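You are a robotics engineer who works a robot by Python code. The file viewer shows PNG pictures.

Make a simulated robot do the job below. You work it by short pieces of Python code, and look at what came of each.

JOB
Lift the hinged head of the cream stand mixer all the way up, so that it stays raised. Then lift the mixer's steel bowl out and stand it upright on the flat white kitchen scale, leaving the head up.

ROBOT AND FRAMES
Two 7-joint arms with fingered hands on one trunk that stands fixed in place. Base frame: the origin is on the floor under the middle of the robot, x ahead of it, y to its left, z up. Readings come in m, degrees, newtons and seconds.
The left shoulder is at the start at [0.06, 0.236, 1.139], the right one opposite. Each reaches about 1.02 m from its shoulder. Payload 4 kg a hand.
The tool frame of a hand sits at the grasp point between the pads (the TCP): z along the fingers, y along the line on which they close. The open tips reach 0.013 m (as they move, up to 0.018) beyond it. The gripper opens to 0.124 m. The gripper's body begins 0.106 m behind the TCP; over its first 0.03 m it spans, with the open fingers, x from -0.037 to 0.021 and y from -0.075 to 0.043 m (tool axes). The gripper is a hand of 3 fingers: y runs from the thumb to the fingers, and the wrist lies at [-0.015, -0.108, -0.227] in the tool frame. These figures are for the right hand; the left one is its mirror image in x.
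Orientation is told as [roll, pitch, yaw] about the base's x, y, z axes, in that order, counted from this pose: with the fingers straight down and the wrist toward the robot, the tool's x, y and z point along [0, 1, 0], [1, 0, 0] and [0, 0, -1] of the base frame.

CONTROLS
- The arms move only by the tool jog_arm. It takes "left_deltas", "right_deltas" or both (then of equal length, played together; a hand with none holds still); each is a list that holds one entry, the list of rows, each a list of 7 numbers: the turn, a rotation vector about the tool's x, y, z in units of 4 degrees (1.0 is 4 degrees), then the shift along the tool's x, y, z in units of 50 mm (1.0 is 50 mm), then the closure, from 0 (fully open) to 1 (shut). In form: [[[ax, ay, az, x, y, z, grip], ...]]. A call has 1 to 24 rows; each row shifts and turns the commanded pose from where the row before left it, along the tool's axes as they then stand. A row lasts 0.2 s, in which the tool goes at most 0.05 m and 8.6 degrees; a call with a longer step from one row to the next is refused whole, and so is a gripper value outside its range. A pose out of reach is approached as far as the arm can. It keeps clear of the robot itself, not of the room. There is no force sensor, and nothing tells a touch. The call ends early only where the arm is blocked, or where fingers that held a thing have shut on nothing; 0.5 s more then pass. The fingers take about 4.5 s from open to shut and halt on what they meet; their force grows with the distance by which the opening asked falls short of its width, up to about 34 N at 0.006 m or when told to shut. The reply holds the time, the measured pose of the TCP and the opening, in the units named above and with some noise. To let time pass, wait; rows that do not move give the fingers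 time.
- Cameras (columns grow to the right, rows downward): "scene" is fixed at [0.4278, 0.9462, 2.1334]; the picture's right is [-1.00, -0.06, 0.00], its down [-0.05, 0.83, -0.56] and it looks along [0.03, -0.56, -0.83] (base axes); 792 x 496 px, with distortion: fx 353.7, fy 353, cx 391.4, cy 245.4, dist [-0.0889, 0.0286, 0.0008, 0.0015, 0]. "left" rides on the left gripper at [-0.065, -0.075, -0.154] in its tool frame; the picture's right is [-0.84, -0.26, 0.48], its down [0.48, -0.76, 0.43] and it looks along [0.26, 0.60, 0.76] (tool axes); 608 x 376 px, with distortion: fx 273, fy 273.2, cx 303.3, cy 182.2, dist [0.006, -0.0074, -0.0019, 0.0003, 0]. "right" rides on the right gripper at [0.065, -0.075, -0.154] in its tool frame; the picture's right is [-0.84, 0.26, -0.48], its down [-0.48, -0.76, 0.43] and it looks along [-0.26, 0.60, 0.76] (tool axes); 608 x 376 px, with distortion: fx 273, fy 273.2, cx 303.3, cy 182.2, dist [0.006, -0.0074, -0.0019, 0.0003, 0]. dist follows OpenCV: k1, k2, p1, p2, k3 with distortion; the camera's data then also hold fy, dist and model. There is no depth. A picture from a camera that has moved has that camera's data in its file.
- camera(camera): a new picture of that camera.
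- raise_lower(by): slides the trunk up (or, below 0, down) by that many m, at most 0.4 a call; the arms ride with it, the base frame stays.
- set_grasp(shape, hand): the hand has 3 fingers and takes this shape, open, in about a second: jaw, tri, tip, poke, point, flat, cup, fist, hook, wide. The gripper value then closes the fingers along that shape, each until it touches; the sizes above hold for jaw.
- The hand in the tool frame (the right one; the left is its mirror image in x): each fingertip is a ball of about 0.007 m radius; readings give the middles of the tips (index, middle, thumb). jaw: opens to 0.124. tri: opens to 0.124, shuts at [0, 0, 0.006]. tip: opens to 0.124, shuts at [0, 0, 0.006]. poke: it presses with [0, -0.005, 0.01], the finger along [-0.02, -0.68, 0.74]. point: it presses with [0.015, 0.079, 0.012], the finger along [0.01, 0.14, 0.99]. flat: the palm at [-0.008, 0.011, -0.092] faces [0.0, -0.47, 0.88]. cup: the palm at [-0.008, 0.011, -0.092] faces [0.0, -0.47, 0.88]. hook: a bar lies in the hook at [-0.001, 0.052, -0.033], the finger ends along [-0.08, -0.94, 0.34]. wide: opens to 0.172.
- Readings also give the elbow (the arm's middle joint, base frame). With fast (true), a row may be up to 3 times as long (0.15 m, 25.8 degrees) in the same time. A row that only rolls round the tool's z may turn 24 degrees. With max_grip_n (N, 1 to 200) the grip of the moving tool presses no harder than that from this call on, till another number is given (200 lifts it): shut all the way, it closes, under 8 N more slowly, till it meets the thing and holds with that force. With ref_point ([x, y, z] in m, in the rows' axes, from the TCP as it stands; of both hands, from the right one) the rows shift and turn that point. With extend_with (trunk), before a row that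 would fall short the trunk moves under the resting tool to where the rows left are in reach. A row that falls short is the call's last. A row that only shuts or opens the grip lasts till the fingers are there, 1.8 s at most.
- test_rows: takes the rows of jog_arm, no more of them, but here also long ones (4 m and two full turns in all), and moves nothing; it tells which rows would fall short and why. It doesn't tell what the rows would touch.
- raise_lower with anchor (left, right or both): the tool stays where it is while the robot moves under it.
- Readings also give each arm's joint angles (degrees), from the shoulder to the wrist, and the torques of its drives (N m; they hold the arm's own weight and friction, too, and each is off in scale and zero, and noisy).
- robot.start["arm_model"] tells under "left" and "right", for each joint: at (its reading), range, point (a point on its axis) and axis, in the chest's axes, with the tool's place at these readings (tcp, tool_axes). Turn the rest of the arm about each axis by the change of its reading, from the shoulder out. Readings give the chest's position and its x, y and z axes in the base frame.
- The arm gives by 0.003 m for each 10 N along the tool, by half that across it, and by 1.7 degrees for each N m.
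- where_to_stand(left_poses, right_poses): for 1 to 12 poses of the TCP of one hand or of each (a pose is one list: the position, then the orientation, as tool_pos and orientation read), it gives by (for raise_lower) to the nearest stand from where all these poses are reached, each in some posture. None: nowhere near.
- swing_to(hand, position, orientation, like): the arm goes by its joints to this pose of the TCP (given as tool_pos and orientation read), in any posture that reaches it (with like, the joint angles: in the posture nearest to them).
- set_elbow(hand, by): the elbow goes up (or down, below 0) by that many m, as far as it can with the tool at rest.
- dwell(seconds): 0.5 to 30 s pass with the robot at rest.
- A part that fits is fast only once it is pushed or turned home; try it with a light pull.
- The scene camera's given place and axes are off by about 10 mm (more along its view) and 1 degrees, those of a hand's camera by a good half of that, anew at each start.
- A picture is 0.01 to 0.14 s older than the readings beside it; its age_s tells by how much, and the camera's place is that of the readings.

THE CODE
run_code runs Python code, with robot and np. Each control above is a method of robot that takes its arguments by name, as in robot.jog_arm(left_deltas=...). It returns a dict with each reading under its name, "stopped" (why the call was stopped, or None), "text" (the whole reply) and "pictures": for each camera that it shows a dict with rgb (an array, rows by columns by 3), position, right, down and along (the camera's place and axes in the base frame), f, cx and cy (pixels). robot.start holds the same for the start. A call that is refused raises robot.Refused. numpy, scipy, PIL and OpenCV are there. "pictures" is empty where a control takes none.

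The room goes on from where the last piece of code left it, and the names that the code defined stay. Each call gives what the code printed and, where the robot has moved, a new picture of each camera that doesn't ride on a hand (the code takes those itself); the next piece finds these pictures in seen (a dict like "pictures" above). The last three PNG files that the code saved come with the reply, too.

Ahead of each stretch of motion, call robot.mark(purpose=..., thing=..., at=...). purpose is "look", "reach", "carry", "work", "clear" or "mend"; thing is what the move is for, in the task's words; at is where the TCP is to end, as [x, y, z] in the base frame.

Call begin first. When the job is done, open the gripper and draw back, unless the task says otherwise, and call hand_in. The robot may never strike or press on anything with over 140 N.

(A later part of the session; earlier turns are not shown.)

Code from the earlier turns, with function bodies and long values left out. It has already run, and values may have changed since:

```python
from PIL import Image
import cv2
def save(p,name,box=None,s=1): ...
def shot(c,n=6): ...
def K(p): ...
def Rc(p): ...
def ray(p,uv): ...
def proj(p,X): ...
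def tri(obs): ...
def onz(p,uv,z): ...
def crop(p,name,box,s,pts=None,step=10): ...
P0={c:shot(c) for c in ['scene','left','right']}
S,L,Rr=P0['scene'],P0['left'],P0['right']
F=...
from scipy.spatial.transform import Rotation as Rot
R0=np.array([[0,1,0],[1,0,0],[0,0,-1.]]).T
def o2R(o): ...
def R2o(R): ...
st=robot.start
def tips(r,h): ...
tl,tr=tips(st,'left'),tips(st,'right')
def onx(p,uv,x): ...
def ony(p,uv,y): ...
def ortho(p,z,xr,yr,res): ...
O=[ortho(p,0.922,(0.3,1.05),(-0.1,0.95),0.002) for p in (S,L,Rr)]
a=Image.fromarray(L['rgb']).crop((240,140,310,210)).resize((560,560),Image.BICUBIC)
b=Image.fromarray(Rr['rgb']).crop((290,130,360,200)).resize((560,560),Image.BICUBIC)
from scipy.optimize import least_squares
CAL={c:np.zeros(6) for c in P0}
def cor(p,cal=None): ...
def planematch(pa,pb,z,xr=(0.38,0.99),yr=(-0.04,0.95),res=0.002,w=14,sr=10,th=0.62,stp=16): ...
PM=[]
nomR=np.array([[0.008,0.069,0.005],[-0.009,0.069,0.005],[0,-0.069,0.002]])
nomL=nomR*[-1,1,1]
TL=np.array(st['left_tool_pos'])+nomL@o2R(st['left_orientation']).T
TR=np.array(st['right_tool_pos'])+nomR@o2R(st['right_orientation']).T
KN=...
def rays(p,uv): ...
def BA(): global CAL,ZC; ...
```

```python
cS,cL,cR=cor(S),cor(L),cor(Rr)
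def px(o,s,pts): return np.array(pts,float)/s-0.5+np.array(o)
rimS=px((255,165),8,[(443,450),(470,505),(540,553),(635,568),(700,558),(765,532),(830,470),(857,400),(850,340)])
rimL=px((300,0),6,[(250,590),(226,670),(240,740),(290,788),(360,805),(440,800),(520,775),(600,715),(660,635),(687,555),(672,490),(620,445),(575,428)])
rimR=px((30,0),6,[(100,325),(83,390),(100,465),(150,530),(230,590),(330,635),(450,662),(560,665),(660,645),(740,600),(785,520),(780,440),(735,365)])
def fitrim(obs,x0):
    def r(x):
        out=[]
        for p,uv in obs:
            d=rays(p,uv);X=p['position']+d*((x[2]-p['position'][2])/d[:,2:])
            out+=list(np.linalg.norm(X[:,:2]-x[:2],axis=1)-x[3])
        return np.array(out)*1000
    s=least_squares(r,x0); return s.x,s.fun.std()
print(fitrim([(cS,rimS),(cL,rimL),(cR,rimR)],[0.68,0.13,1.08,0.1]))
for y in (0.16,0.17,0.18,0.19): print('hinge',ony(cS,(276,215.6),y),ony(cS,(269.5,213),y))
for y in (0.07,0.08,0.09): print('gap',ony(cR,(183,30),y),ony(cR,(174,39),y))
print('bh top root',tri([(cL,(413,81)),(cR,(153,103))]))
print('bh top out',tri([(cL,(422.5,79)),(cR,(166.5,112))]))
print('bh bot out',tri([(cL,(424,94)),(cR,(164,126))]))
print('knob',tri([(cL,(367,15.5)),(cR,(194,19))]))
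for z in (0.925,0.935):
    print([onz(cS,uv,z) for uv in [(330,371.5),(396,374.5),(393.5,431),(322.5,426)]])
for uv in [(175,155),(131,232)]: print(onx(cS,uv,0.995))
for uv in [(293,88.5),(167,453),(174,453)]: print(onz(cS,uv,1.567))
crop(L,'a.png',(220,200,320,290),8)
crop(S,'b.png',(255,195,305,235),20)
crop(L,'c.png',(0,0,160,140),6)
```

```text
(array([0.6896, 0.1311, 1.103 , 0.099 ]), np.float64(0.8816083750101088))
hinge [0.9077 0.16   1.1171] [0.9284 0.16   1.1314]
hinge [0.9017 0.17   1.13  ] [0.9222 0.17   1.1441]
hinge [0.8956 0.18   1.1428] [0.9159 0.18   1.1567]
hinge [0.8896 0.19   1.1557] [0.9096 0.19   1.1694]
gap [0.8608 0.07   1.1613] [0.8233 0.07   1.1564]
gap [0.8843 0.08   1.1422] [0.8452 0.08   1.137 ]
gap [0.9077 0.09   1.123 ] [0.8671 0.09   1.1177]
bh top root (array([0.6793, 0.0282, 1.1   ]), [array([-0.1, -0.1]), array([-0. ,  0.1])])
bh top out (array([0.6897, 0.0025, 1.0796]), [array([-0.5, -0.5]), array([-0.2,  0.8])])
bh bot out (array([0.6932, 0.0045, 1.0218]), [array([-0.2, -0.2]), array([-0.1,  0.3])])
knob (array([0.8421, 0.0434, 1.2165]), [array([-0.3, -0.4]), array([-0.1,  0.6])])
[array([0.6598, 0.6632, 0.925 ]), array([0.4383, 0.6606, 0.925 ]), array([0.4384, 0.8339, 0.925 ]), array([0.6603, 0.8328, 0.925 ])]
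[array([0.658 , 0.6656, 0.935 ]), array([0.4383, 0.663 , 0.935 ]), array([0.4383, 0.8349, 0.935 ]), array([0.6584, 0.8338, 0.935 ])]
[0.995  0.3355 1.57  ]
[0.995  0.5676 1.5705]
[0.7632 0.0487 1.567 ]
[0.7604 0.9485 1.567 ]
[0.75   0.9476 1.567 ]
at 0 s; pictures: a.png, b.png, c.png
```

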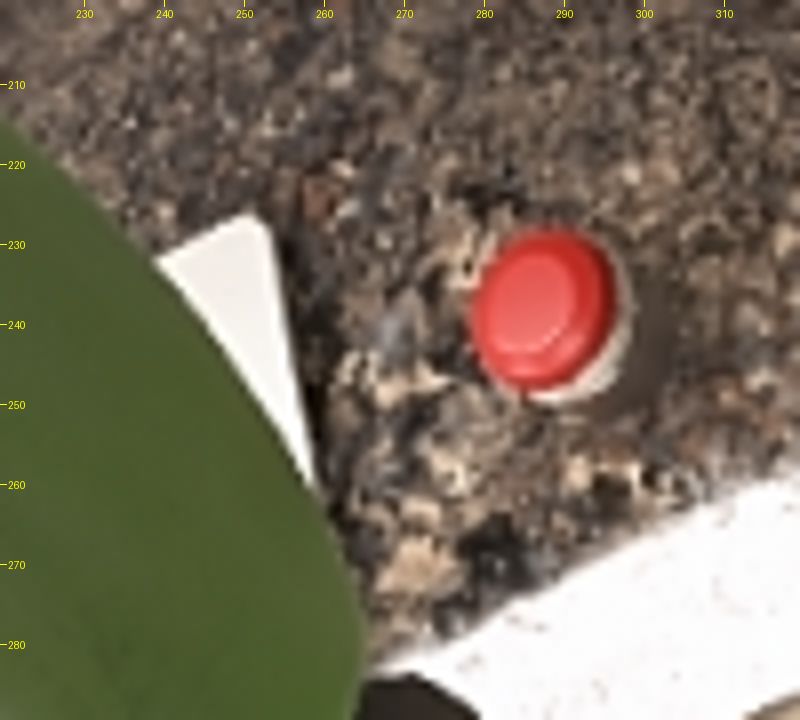

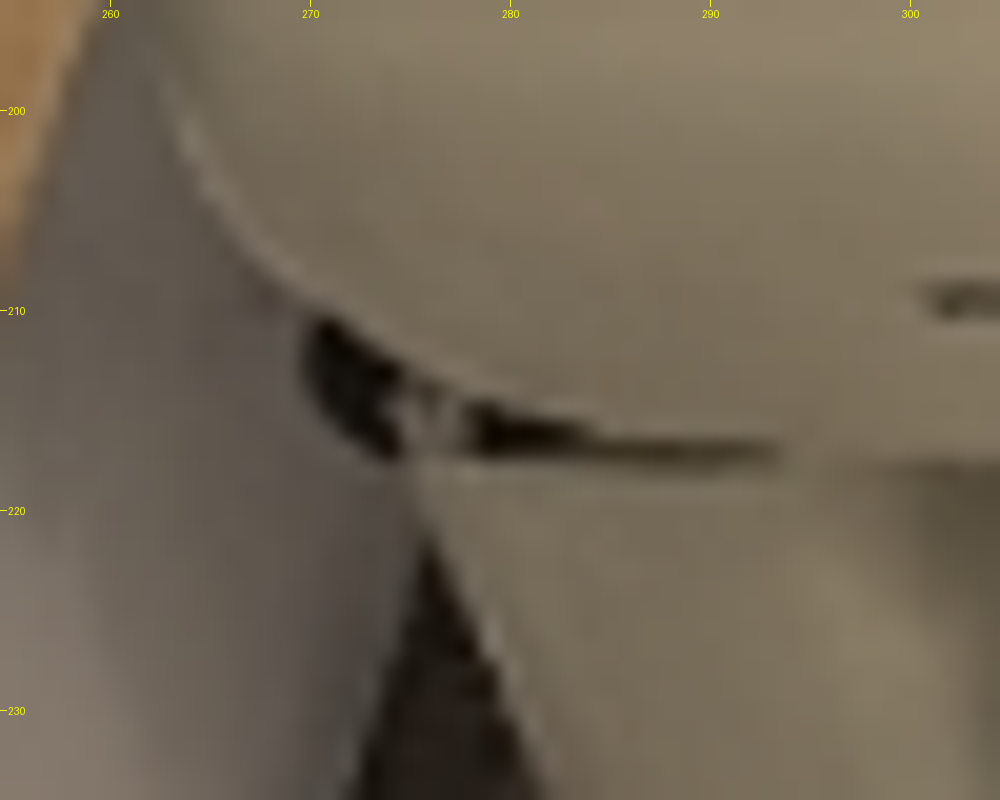

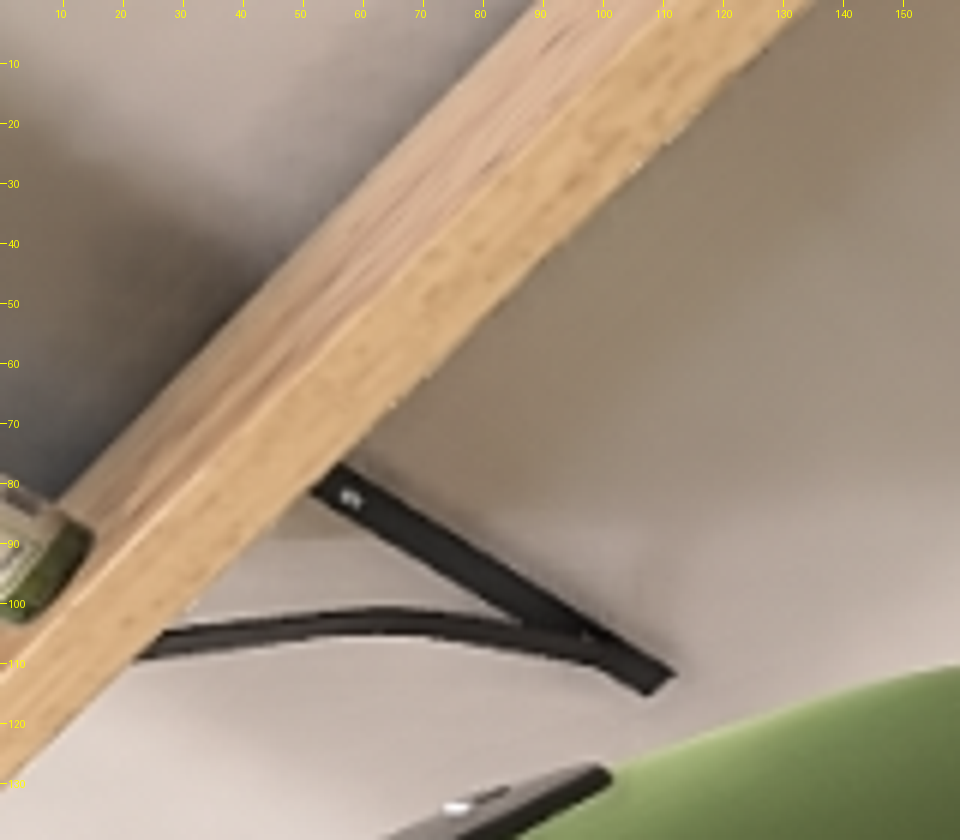

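```python
from scipy.spatial.transform import Slerp
for uv in [(135,0),(60,72),(0,131)]: print('shelf under',onx(cL,uv,0.761))
for uv in [(108,0),(0,113)]: print('shelf top',onx(cL,uv,0.761))
print('scale corner',tri([(cS,(331.3,372.8)),(cL,(251.5,226.3))]))
def mkrows(p0,Rm0,poses):
    rows=[];p,R=np.array(p0,float),Rm0
    for q,Q,g in poses:
        rows.append([*(Rot.from_matrix(R.T@Q).as_rotvec(degrees=True)/4),*(R.T@(np.array(q)-p)/0.05),float(g)]); p,R=np.array(q,float),Q
    return [[[float(v) for v in r] for r in rows]]
H=np.array([0.896,0.1307,1.143]); B0=np.array([0.594,0.1307,1.2017])
def bar(phi): return H+Rot.from_euler('y',phi,degrees=True).apply(B0-H)
for h in ['left','right']:
    poses=[(B0-[0.09,0,-0.03],o2R([0,-70,0]),.4),(B0,o2R([0,-70,0]),.4)]+[(bar(a),o2R([0,-70+a/4,0]),.4) for a in (15,30,45,60)]
    if h=='left': poses+=[((0.55,0.2,1.4),o2R([0,-55,-10]),.4),((0.57,0.22,1.16),o2R([0,-38,-35]),.4),((0.61,0.19,1.08),o2R([0,-38,-35]),.4),((0.5,0.45,1.16),o2R([0,-38,0]),.4),((0.47,0.72,1.06),o2R([0,-38,20]),.4)]
    r=robot.test_rows(**{h+'_deltas':mkrows(st[h+'_tool_pos'],o2R(st[h+'_orientation']),poses)})
    print(h,r['text'])
    print(robot.where_to_stand(**{h+'_poses':[[*map(float,p),*map(float,R2o(R))] for p,R,g in poses]})['text'])
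```

```text
shelf under [0.761  0.4151 1.5478]
shelf under [0.761  0.6289 1.5484]
shelf under [0.761  0.8445 1.5483]
shelf top [0.761  0.4494 1.5718]
shelf top [0.761  0.7964 1.5683]
scale corner (array([0.6538, 0.6685, 0.9303]), [array([0., 0.]), array([ 0., -0.])])
left left hand would fall short: row 1, 2, 3 (row 1: joint 4 at its end (1 is at the shoulder); short by 0.145 m and 26.0 degrees; another posture of the arm reaches the last pose; with extend_with the robot looks for a place from which the rows are in reach)
left fingertips at the last pose, as now bent (base frame): [[0.528, 0.732, 1.098], [0.522, 0.748, 1.098], [0.421, 0.701, 1.016]]
by: -0.2
right every row is in reach
right fingertips at the last pose, as now bent (base frame): [[0.839, 0.138, 1.488], [0.839, 0.121, 1.488], [0.758, 0.13, 1.377]]
by: 0.0
at 0 s; pictures: scene
```

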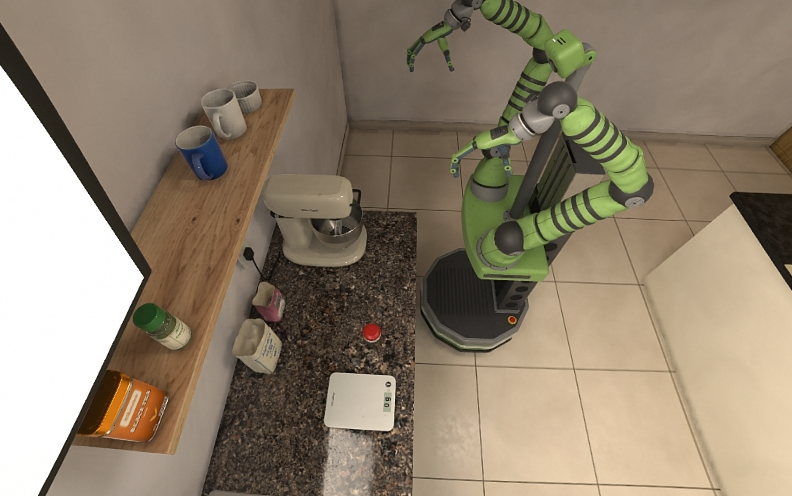

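```python
AM=st['arm_model']
def fk(h,q,chest=np.array([0.0027,0.0002,1.1392])):
    m=AM[h];R=np.eye(3);t=np.zeros(3);pts=[]
    for i in range(7):
        p=np.array(m['point'][i]);a=np.array(m['axis'][i]);a/=np.linalg.norm(a)
        pts.append(R@p+t+chest)
        Ri=Rot.from_rotvec(a*np.radians(q[i]-m['at'][i])).as_matrix()
        t=R@(p-Ri@p)+t;R=R@Ri
    return R@np.array(m['tcp'])+t+chest,R@np.array(m['tool_axes']).T,np.array(pts)
def ik(h,p,R,q0,chest=np.array([0.0027,0.0002,1.1392])):
    rg=np.array(AM[h]['range']);q0=np.clip(q0,rg[:,0]+.01,rg[:,1]-.01)
    def r(q):
        a,B,_=fk(h,q,chest);return np.r_[(a-p)*1000,Rot.from_matrix(B@R.T).as_rotvec(degrees=True)*3,(q-q0)*.02]
    s=least_squares(r,q0,bounds=(rg[:,0],rg[:,1]));return s.x,np.linalg.norm(s.fun[:6])
def lin(a,b,n):
    sl=Slerp([0,1],Rot.from_matrix([a[1],b[1]]))
    return [(np.array(a[0])*(1-t)+np.array(b[0])*t,sl(t).as_matrix(),a[2]*(1-t)+b[2]*t) for t in np.arange(1,n+1)/n]
def sim(h,r,keys,**kw):
    q=np.array(r[h+'_joint angles']);cur=(np.array(r[h+'_tool_pos']),o2R(r[h+'_orientation']),0)
    for k in keys:
        for p,R,g in lin(cur,k,6): q,e=ik(h,p,R,q,**kw)
        cur=k;pts=fk(h,q,**kw)[2];print(np.round(k[0],3),q.round(0),round(e,1),'elb',pts[3].round(2),'wr',pts[5].round(2))
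sim('right',st,[(B0-[0.06,0,-0.02],o2R([0,-70,0]),.4),(B0,o2R([0,-70,0]),.4)]+[(bar(a),o2R([0,-70+a/4,0]),.4) for a in (30,60)])
print()
sim('left',st,[((0.57,0.26,1.2),o2R([0,-35,-50]),.4),((0.627,0.206,1.08),o2R([0,-35,-50]),.4),((0.55,0.45,1.16),o2R([0,-35,-25]),.4),((0.46,0.748,1.06),o2R([0,-35,0]),.4)])
```

```text
[0.534 0.131 1.222] [ 64. -84. 104. 126.  66. -35.   7.] 0.0 elb [-0.08  0.1   1.3 ] wr [0.28 0.12 1.2 ]
[0.594 0.131 1.202] [ 74. -84. 107. 120.  61. -39.  11.] 0.0 elb [-0.01  0.12  1.3 ] wr [0.34 0.12 1.18]
[0.664 0.131 1.345] [ 81. -72.  94. 103.  55. -18.  -2.] 0.0 elb [0.04 0.08 1.38] wr [0.41 0.12 1.35]
[0.796 0.131 1.434] [105. -77.  79.  66.  57.  14.   4.] 0.0 elb [0.2  0.07 1.35] wr [0.55 0.12 1.48]

[0.57 0.26 1.2 ] [-87. -34. -83. 118.  16.  26. -78.] 0.0 elb [0.09 0.56 1.37] wr [0.44 0.44 1.32]
[0.627 0.206 1.08 ] [-109.  -47. -104.  118.   10.   11.  -84.] 0.0 elb [0.19 0.58 1.3 ] wr [0.5  0.38 1.2 ]
[0.55 0.45 1.16] [-64. -39. -78. 119.  14.  18. -80.] 0.0 elb [-0.01  0.56  1.35] wr [0.36 0.56 1.28]
[0.46  0.748 1.06 ] [-57. -52. -92.  99.   9.  22. -87.] 0.0 elb [-0.08  0.59  1.27] wr [0.24 0.76 1.18]
at 0 s; pictures: none, as the robot has not moved
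```

```python
for dz in (-0.2,-0.28):
    r=dict(st); r['left_tool_pos']=np.array(st['left_tool_pos'])+[0,0,dz]
    print(dz)
    sim('left',r,[(B0-[0.06,0,-0.02],o2R([0,-68,0]),.4),(B0,o2R([0,-68,0]),.4)]+[(bar(a),o2R([0,-68+a/4,0]),.4) for a in (30,60)]+
     [((0.70,0.15,1.48),o2R([0,-53,0]),.4),((0.54,0.24,1.35),o2R([0,-45,-25]),.4),((0.59,0.24,1.16),o2R([0,-35,-45]),.4),((0.62,0.2,1.08),o2R([0,-35,-45]),.4),((0.55,0.45,1.16),o2R([0,-35,-25]),.4),((0.46,0.748,1.06),o2R([0,-35,0]),.4)],chest=np.array([0.0027,0.0002,1.1392+dz]))
    q=dict(cR);q['position']=cR['position']+[0,0,dz]
    print(proj(q,[B0,(0.69,0.131,1.103),(0.69,0.131,0.95),(0.62,0.2,1.08)]))
```

```text
-0.2
[0.534 0.131 1.222] [ 54. -48.  61. 137.   5. -34.  17.] 0.0 elb [-0.08  0.1   1.29] wr [0.28 0.15 1.21]
[0.594 0.131 1.202] [ 67. -45.  72. 132.   6. -41.  17.] 0.0 elb [-0.01  0.09  1.3 ] wr [0.34 0.15 1.19]
[0.664 0.131 1.345] [ 75. -35.  75. 100.  -1.  -8.  14.] 0.0 elb [0.04 0.14 1.33] wr [0.41 0.15 1.36]
[0.796 0.131 1.434] [123. -36. 116.  47.   6.  24.   6.] 0.0 elb [0.23 0.17 1.3 ] wr [0.55 0.15 1.48]
[0.7  0.15 1.48] [102. -27. 102.  57.  -2.  27.   8.] 0.0 elb [0.14 0.19 1.33] wr [0.45 0.17 1.53]
[0.54 0.24 1.35] [ 15. -19.  18.  96.  38.  33. -52.] 0.0 elb [-0.02  0.34  1.32] wr [0.33 0.35 1.43]
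[0.59 0.24 1.16] [ 10.  -4.   3. 103.  55.  47. -87.] 0.0 elb [0.08 0.37 1.31] wr [0.45 0.4  1.28]
[0.62 0.2  1.08] [   8.    2.    4.  110.   67.   38. -103.] 0.0 elb [0.12 0.38 1.31] wr [0.48 0.36 1.2 ]
[0.55 0.45 1.16] [ 21.  -9.  -9. 100.  56.  52. -89.] 0.0 elb [0.04 0.37 1.32] wr [0.36 0.56 1.28]
[0.46  0.748 1.06 ] [  39.    6.  -30.   88.   76.   63. -106.] 0.0 elb [0.11 0.43 1.29] wr [0.24 0.76 1.18]
[[ 30.4335 -91.5453]
 [ 99.9276 -26.755 ]
 [106.2287  53.0827]
 [ 15.7612 -26.9109]]
-0.28
[0.534 0.131 1.222] [ 51. -47.  55. 126.  -0. -22.  18.] 0.0 elb [-0.09  0.11  1.21] wr [0.28 0.15 1.21]
[0.594 0.131 1.202] [ 63. -44.  65. 122.   1. -28.  18.] 0.0 elb [-0.03  0.1   1.23] wr [0.34 0.15 1.19]
[0.664 0.131 1.345] [ 78. -32.  78.  85.  -4.   4.  15.] 0.0 elb [0.06 0.16 1.25] wr [0.41 0.15 1.36]
[0.796 0.131 1.434] [129. -45.  90.  29.  44.  35.  -5.] 20.9 elb [0.27 0.15 1.19] wr [0.54 0.15 1.45]
[0.7  0.15 1.48] [129. -38.  90.  18.  39.  51.  -1.] 4.8 elb [0.25 0.19 1.21] wr [0.45 0.17 1.52]
[0.54 0.24 1.35] [ 51. -20.  42.  78.  49.  49. -50.] 0.0 elb [0.02 0.27 1.25] wr [0.33 0.35 1.43]
[0.59 0.24 1.16] [ 46.  -5.  40.  91.  50.  54. -75.] 0.0 elb [0.08 0.35 1.24] wr [0.45 0.4  1.28]
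[0.62 0.2  1.08] [ 43.   0.  43. 100.  53.  41. -84.] 0.0 elb [0.1  0.37 1.23] wr [0.48 0.36 1.2 ]
[0.55 0.45 1.16] [ 56. -10.  23.  88.  57.  61. -80.] 0.0 elb [0.06 0.34 1.25] wr [0.36 0.56 1.28]
[0.46  0.748 1.06 ] [ 70.   3.   5.  79.  66.  63. -92.] 0.0 elb [0.09 0.42 1.21] wr [0.24 0.76 1.18]
[[  15.2183 -192.9906]
 [  95.7561  -88.41  ]
 [ 103.2299   16.1896]
 [  -2.3011  -93.9636]]
at 0 s; pictures: none, as the robot has not moved
```

```python
LOG=[]
def show(r,h='left'):
    print('t',r['t'],'stopped',r['stopped'],'pos',r[h+'_tool_pos'],'ori',r[h+'_orientation'],'w',r[h+'_grip_width'])
    print(' tips',r[h+'_fingertips'],'\n q',r[h+'_joint angles'],'tau',r[h+'_joint torques'],'elb',r[h+'_elbow'],'chest',r['chest position'])
def ease(n): 
    t=np.arange(1,n+1)/n; return .5-.5*np.cos(np.pi*t)
def bez(P,s):
    P=[np.array(p,float) for p in P]
    while len(P)>1: P=[a*(1-s)+b*s for a,b in zip(P,P[1:])]
    return P[0]
def curve(a,b,ctrl,n):
    sl=Slerp([0,1],Rot.from_matrix([a[1],b[1]]))
    return [(bez([a[0],*ctrl,b[0]],s),sl(min(s,1)).as_matrix(),a[2]+(b[2]-a[2])*(i+1)/n) for i,s in enumerate(ease(n))]
def go(poses,**kw):
    global CUR,last
    rows=mkrows(CUR[0],CUR[1],poses)
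    t=robot.test_rows(left_deltas=rows)['text']
    if 'every row is in reach' not in t: print('NOT RUN',t); return None
    r=robot.jog_arm(left_deltas=rows,**kw); CUR=poses[-1]; last=r; LOG.append(r); show(r)
    if r['stopped']: print(r['text'])
    return r
def look(c,n=4):
    p=shot(c,n);p['cam']=c;return p
robot.mark(purpose='reach',thing="handle of the stand mixer's hinged head",at=[float(v) for v in B0])
r=robot.raise_lower(by=-0.19); show(r)
CUR=(np.array(r['left_tool_pos']),o2R(r['left_orientation']),0.)
Rg=o2R([0,-68,0]); pre=B0-0.06*Rg[:,2]
go(curve(CUR,(pre,Rg,0.6),[pre-0.12*Rg[:,2]],15))
L1=look('left');S1=look('scene')
barpts=[B0+[0,d,0] for d in (-0.0337,0,0.0337)]
crop(cor(L1),'a.png',(0,0,608,376),2,pts=np.vstack([barpts,tips(last,'left')]),step=50)
crop(cor(S1),'b.png',(255,140,455,280),6,pts=np.vstack([barpts,tips(last,'left')]))
```

```text
t 3.0 stopped None pos [0.2348, 0.2725, 1.2884] ori [0.0, 0.0, 0.0] w 0.1236
 tips [[-0.008, 0.0687, 0.0049], [0.0096, 0.0692, 0.0049], [0.0, -0.0689, 0.0016]] 
 q [11.7, -39.9, 22.3, 95.8, -8.1, 86.7, 1.4] tau [1.49, 4.39, 1.03, -7.05, 0.01, -0.83, 0.0] elb [-0.162, 0.2913, 1.2789] chest [0.0003, -0.0007, 0.9474]
t 7.1 stopped None pos [0.5378, 0.1306, 1.2242] ori [0.2, -68.0, 0.0] w 0.049
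 tips [[-0.0075, 0.0311, 0.005], [0.009, 0.0319, 0.0057], [0.0008, -0.0322, 0.0074]] 
 q [51.2, -42.0, 62.5, 136.7, 12.3, -36.9, 5.2] tau [-0.86, 4.02, -2.83, -9.08, -0.01, -1.16, 0.07] elb [-0.0714, 0.1358, 1.3115] chest [0.0007, -0.0012, 0.9471]
at 7 s; pictures: scene, a.png, b.png
```

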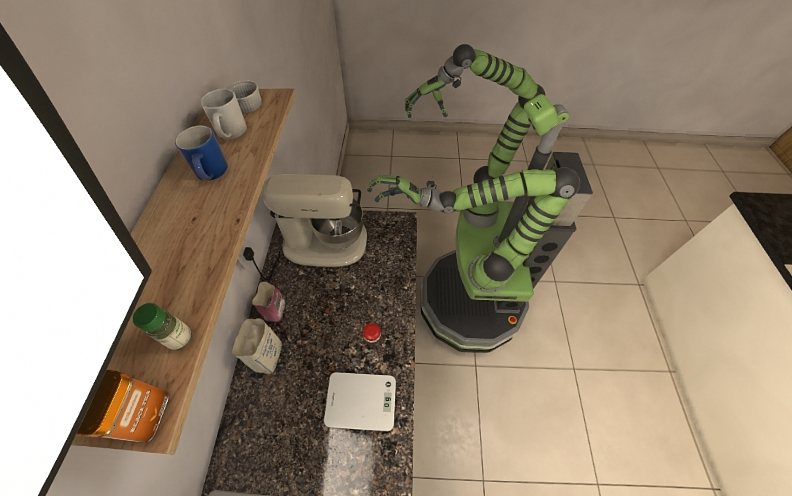

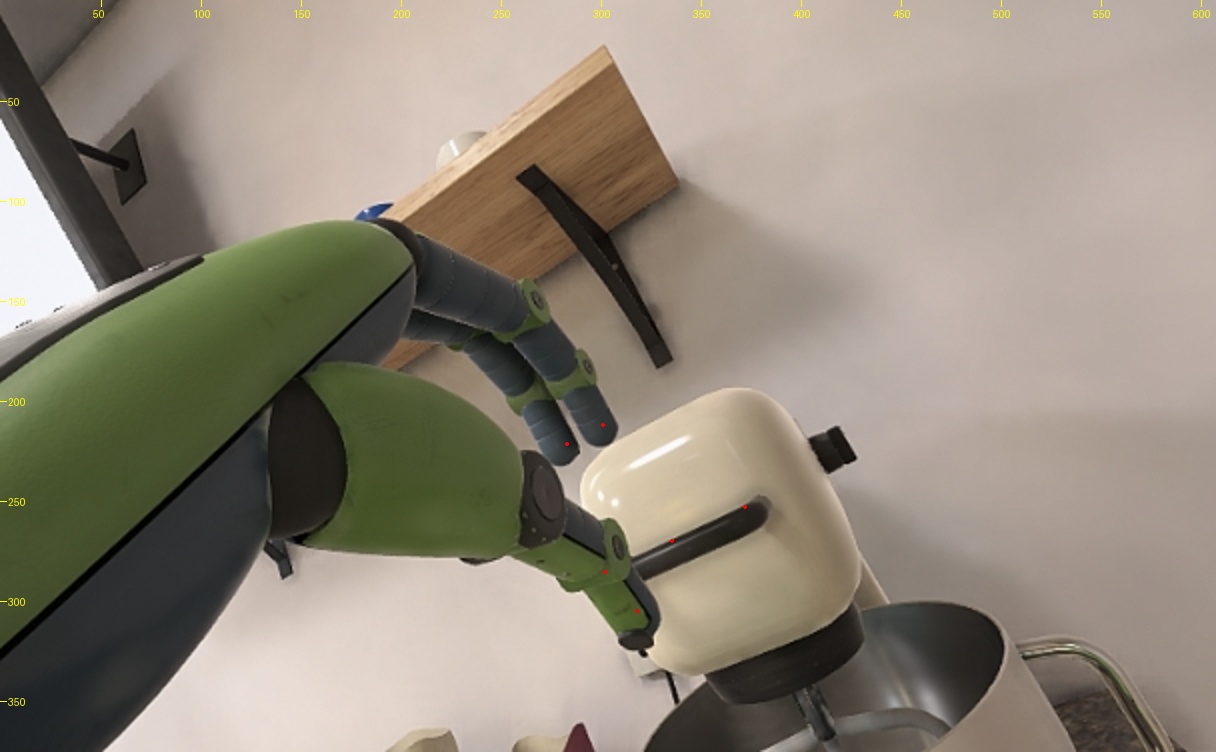

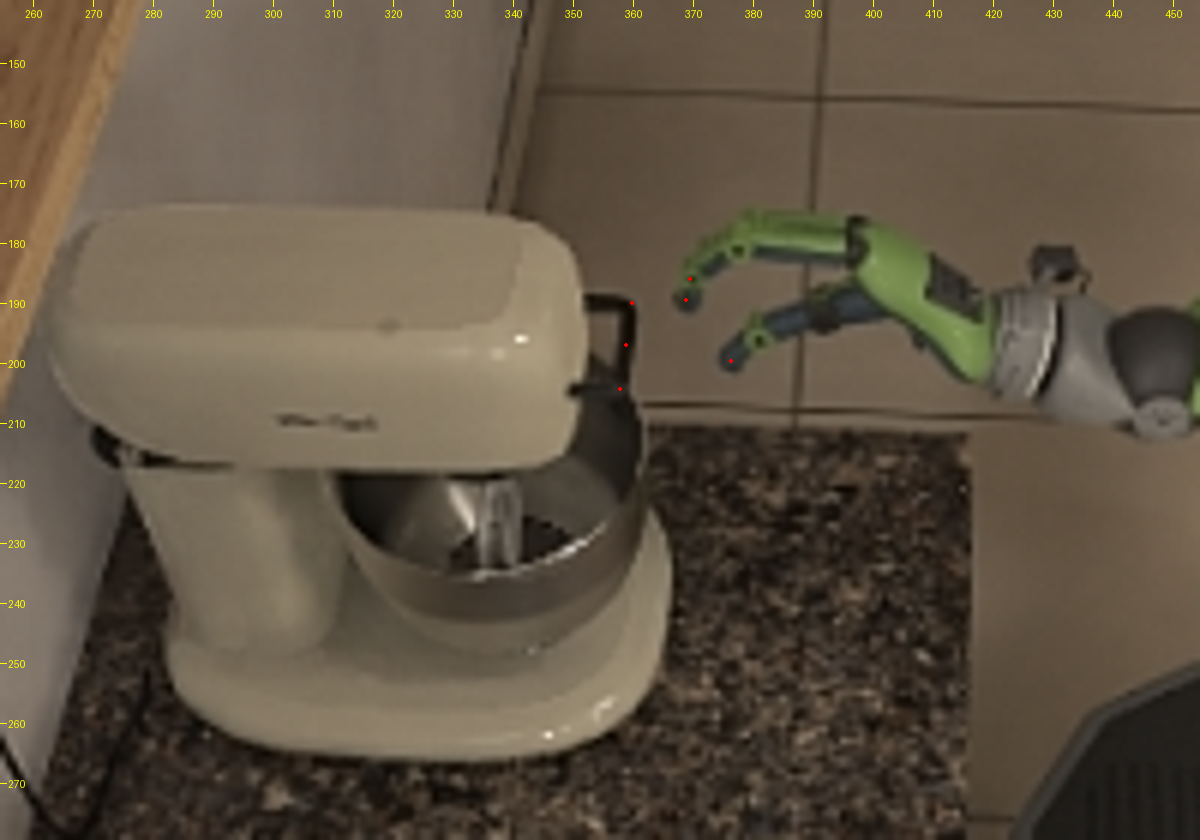

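```python
T1=tips(last,'left')
F['cor-'].append((L1,(375,257.5)))
F['knob']=[(L,(367,15.5)),(Rr,(194,19)),(L1,(418,213))]
F['shelfc']=[(S,(293,88.5)),(L1,(302,22.5))]
F['bhroot']=[(L,(413,81)),(Rr,(153,103)),(L1,(508,325))]
KN+=[(L1,T1[0],(299.3,213.8),1.2),(L1,T1[1],(281,223.5),1.2),(S1,T1[1],(368.8,189.2),.6),(S1,T1[2],(376.2,199.3),.6)]
BA()
for k,o in F.items(): print(k,*tri([(cor(p),uv) for p,uv in o]))
c1=cor(L1)
print(onz(c1,(263,85),1.547),onx(c1,(331,181),0.993),onz(c1,(339,92),1.547))
crop(c1,'a.png',(260,180,460,330),6,pts=np.vstack([barpts,T1]))
R1=look('right'); save(R1,'b.png',None,2)
```

```text
{'scene': array([-0.0054,  0.003 , -0.0016, -0.0039, -0.0009,  0.008 ]), 'left': array([ 0.0041, -0.0085,  0.0002, -0.0086,  0.002 ,  0.0031]), 'right': array([ 0.0051,  0.0026,  0.0082, -0.0032, -0.0041, -0.0059])} 0.9097924040841814 0.39071637114082913
root+ [0.6241 0.1648 1.1977] [array([-0.,  0.]), array([-0. , -0.3]), array([-0.3,  0.3])]
root- [0.6254 0.0959 1.1978] [array([-0., -0.]), array([-0. ,  0.1])]
cor+ [0.5947 0.1637 1.1995] [array([-0.6, -0.2]), array([0.4, 0.1]), array([-1.5,  0.2])]
cor- [0.5961 0.0964 1.1991] [array([0. , 0.4]), array([ 0.6, -0.1]), array([ 0.2, -0.4]), array([-0.4, -0.8])]
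ctrF [ 0.3807 -0.0522  0.9021] [array([0.2, 0.4]), array([ 0.7, -0.8]), array([-0.2, -0.3])]
ctrB [ 0.9916 -0.0465  0.9145] [array([-0.1, -0.1]), array([-0. ,  0.1])]
spot [0.7183 0.1726 1.2571] [array([0., 0.]), array([ 0. , -0.1])]
red [0.5281 0.5286 0.9642] [array([-0., -0.]), array([-0. ,  0.1])]
knob [0.8461 0.0431 1.2119] [array([-0.4, -0.1]), array([0.1, 0.6]), array([-0.1, -0.2])]
shelfc [0.7627 0.0507 1.5681] [array([ 0.1, -0.2]), array([-0. ,  0.5])]
bhroot [0.6858 0.0289 1.0899] [array([-0.8,  1.2]), array([0.6, 0.6]), array([-0.4, -3. ])]
[0.8049 0.1687 1.547 ] [0.993  0.1713 1.3618] [0.9967 0.0532 1.547 ]
at 7 s; pictures: a.png, b.png
```

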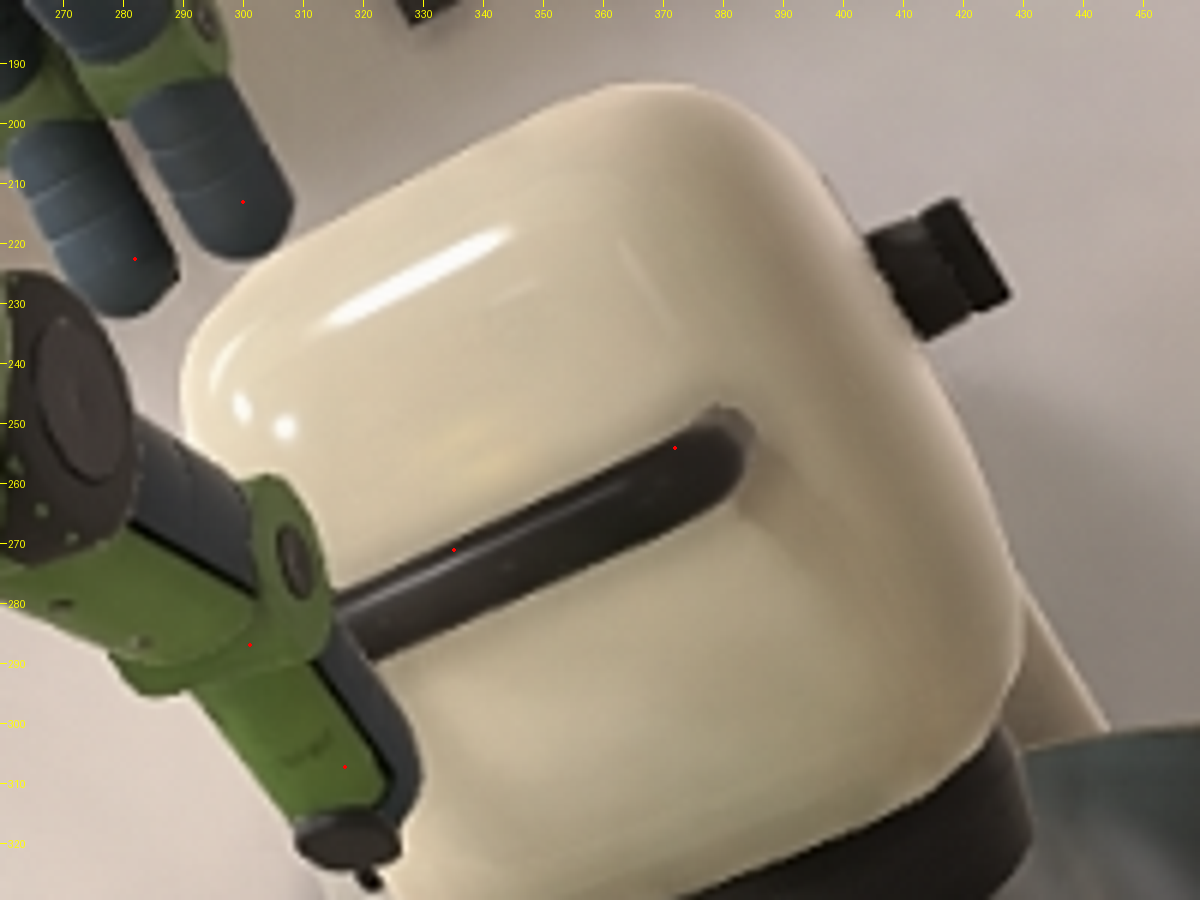

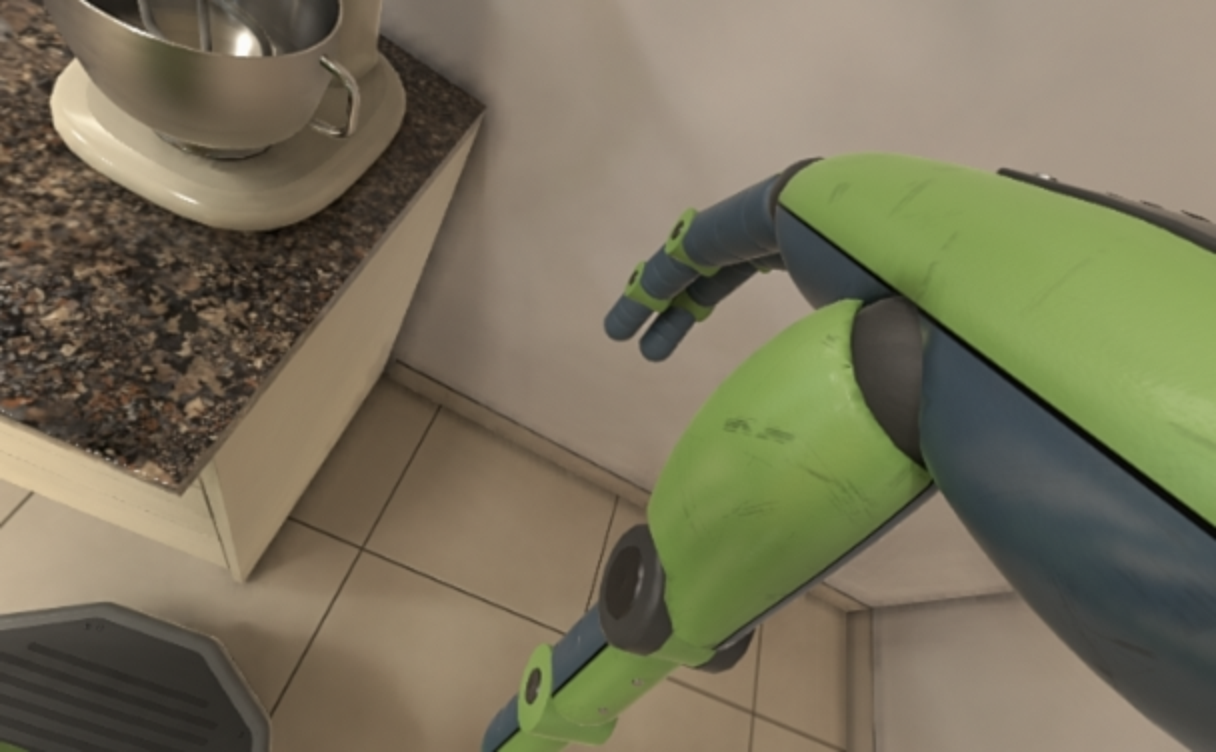

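```python
B0=np.array([0.595,0.130,1.1985])
print(ony(cor(S),(276,215.6),0.18),ony(cor(Rr),(183,30),0.08))
G=B0+0.001*Rg[:,2]
robot.mark(purpose='reach',thing="handle of the stand mixer's hinged head",at=[float(v) for v in G])
go(curve(CUR,(G,Rg,0.72),[],5)+[(G,Rg,1.0)])
L2=look('left');S2=look('scene')
barpts=[B0+[0,d,0] for d in (-0.0337,0,0.0337)]
crop(cor(L2),'a.png',(240,170,460,350),5,pts=np.vstack([barpts,tips(last,'left')]))
crop(cor(S2),'b.png',(325,160,425,230),12,pts=np.vstack([barpts,tips(last,'left')]))
```

```text
[0.8972 0.18   1.1411] [0.8872 0.08   1.138 ]
t 11.3 stopped None pos [0.5987, 0.1295, 1.1988] ori [0.1, -68.1, 0.1] w 0.0044
 tips [[-0.0088, 0.0056, 0.006], [0.0095, 0.007, 0.0043], [-0.0006, -0.0138, 0.0076]] 
 q [66.3, -36.5, 75.8, 132.5, 13.1, -44.0, 4.0] tau [-3.3, 3.08, -5.38, -13.07, 0.46, -3.08, -0.03] elb [0.0005, 0.1348, 1.3317] chest [0.0011, -0.0007, 0.9485]
at 11 s; pictures: scene, a.png, b.png
```

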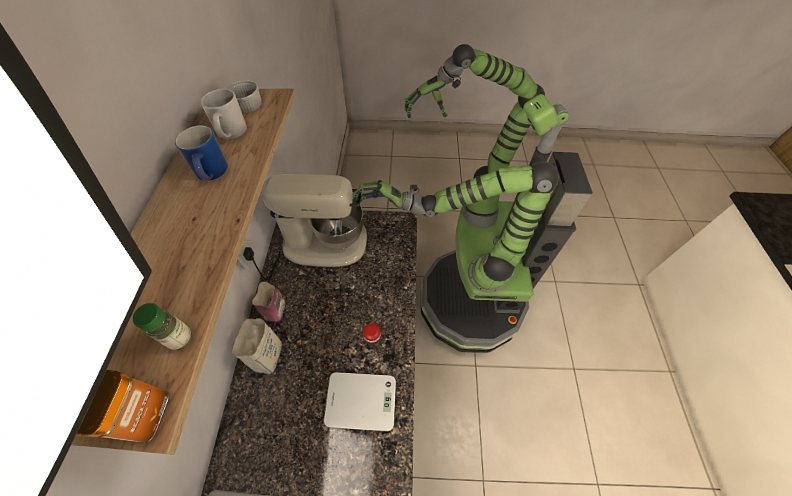

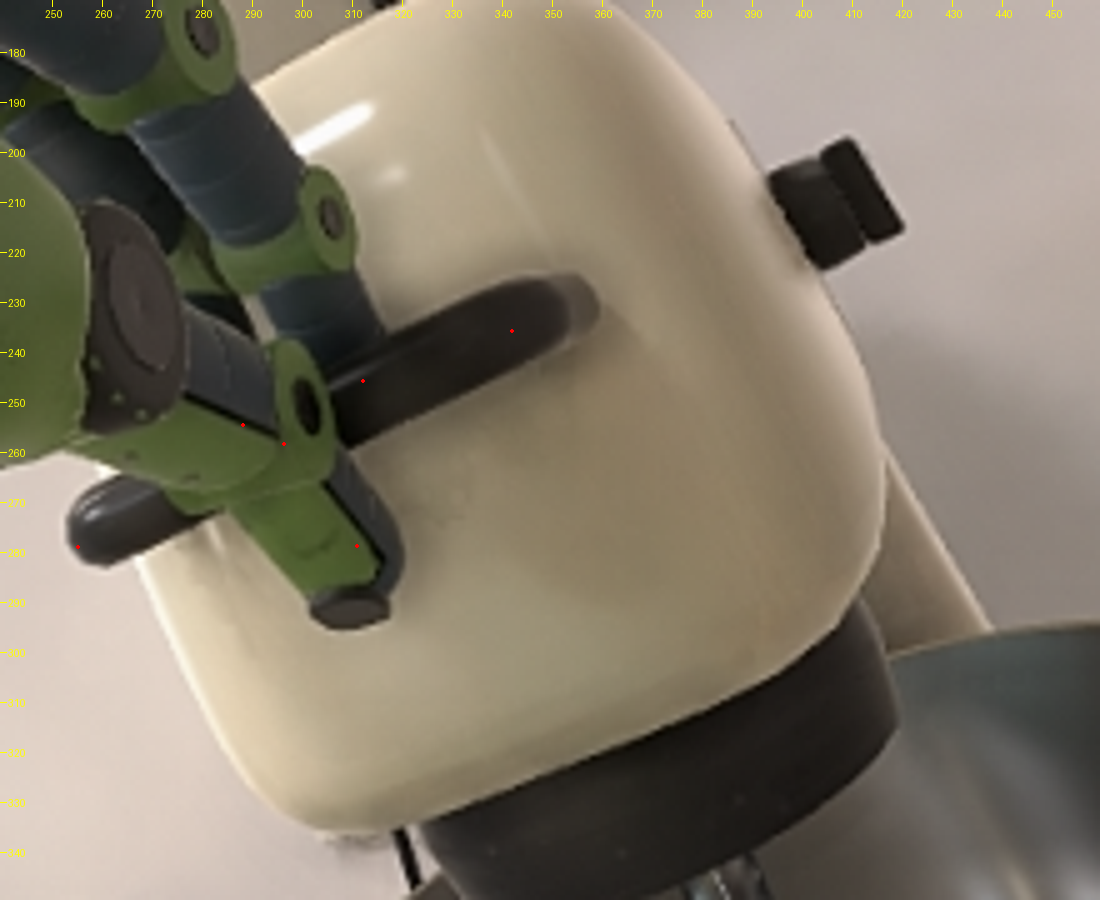

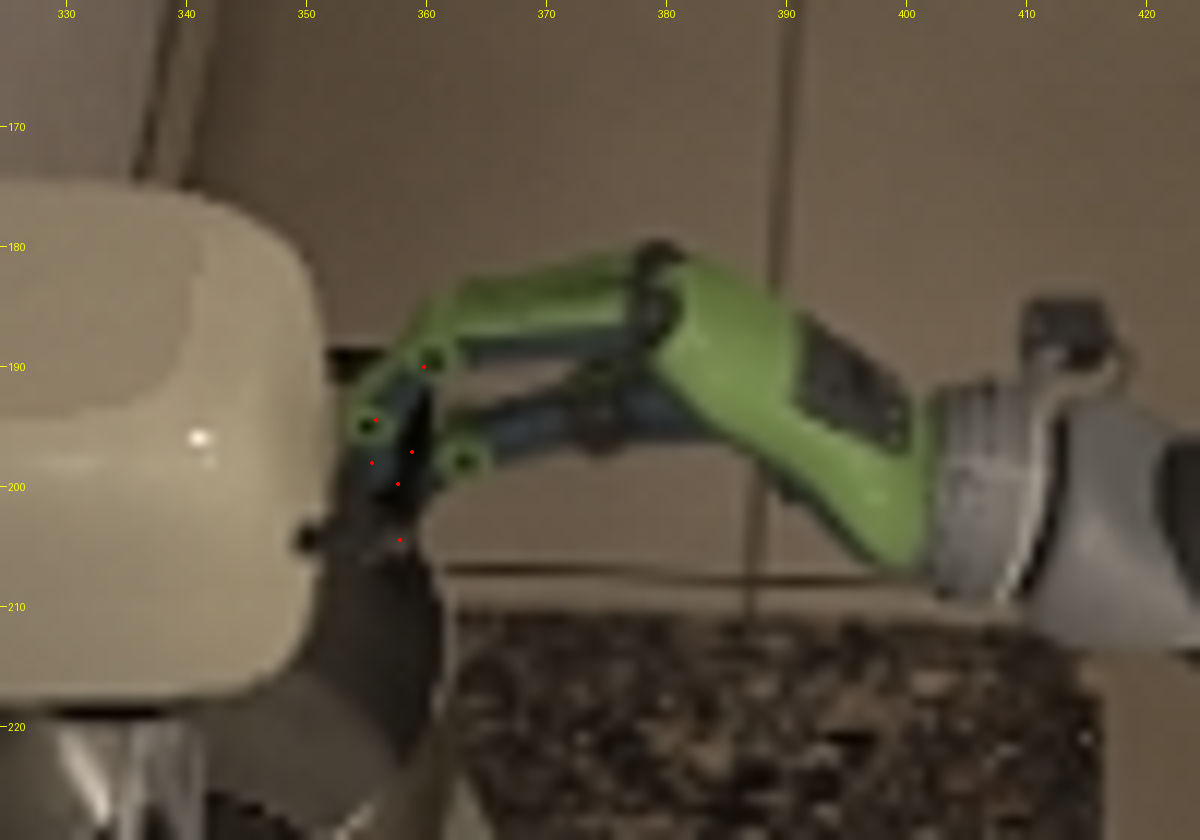

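```python
H=np.array([0.897,0.130,1.141])
def arcpose(a,dr=0):
    R=o2R([0,-68+a*0.25,0]); b=bar(a); b=b+dr*(b-H)/np.linalg.norm(b-H); return (b+0.002*R[:,2],R,1.0)
robot.mark(purpose='work',thing="hinged head of the stand mixer",at=[float(v) for v in arcpose(55)[0]])
go([arcpose(30*s) for s in ease(12)])
L3=look('left');S3=look('scene');R3=look('right')
barpts=[bar(30)+[0,d,0] for d in (-0.0337,0,0.0337)]
crop(cor(L3),'a.png',(200,100,500,376),4,pts=np.vstack([barpts,tips(last,'left')]),step=20)
crop(cor(S3),'b.png',(245,120,415,275),6,pts=np.vstack([barpts,tips(last,'left')]))
save(np.hstack([R1['rgb'][:150,:260],R3['rgb'][:150,:260]]),'c.png',None,3)
```

```text
t 14.2 stopped None pos [0.6666, 0.1291, 1.3429] ori [-0.1, -60.2, 0.1] w 0.0035
 tips [[-0.0092, 0.0069, 0.0066], [0.0073, 0.0071, 0.0069], [-0.0003, -0.012, 0.0088]] 
 q [75.1, -33.0, 77.8, 100.2, 12.3, -9.3, -0.1] tau [-4.29, 2.76, -4.77, -15.87, 0.2, -3.76, 0.15] elb [0.0447, 0.152, 1.3384] chest [0.0013, -0.0007, 0.9485]
at 14 s; pictures: scene, a.png, b.png, c.png
```

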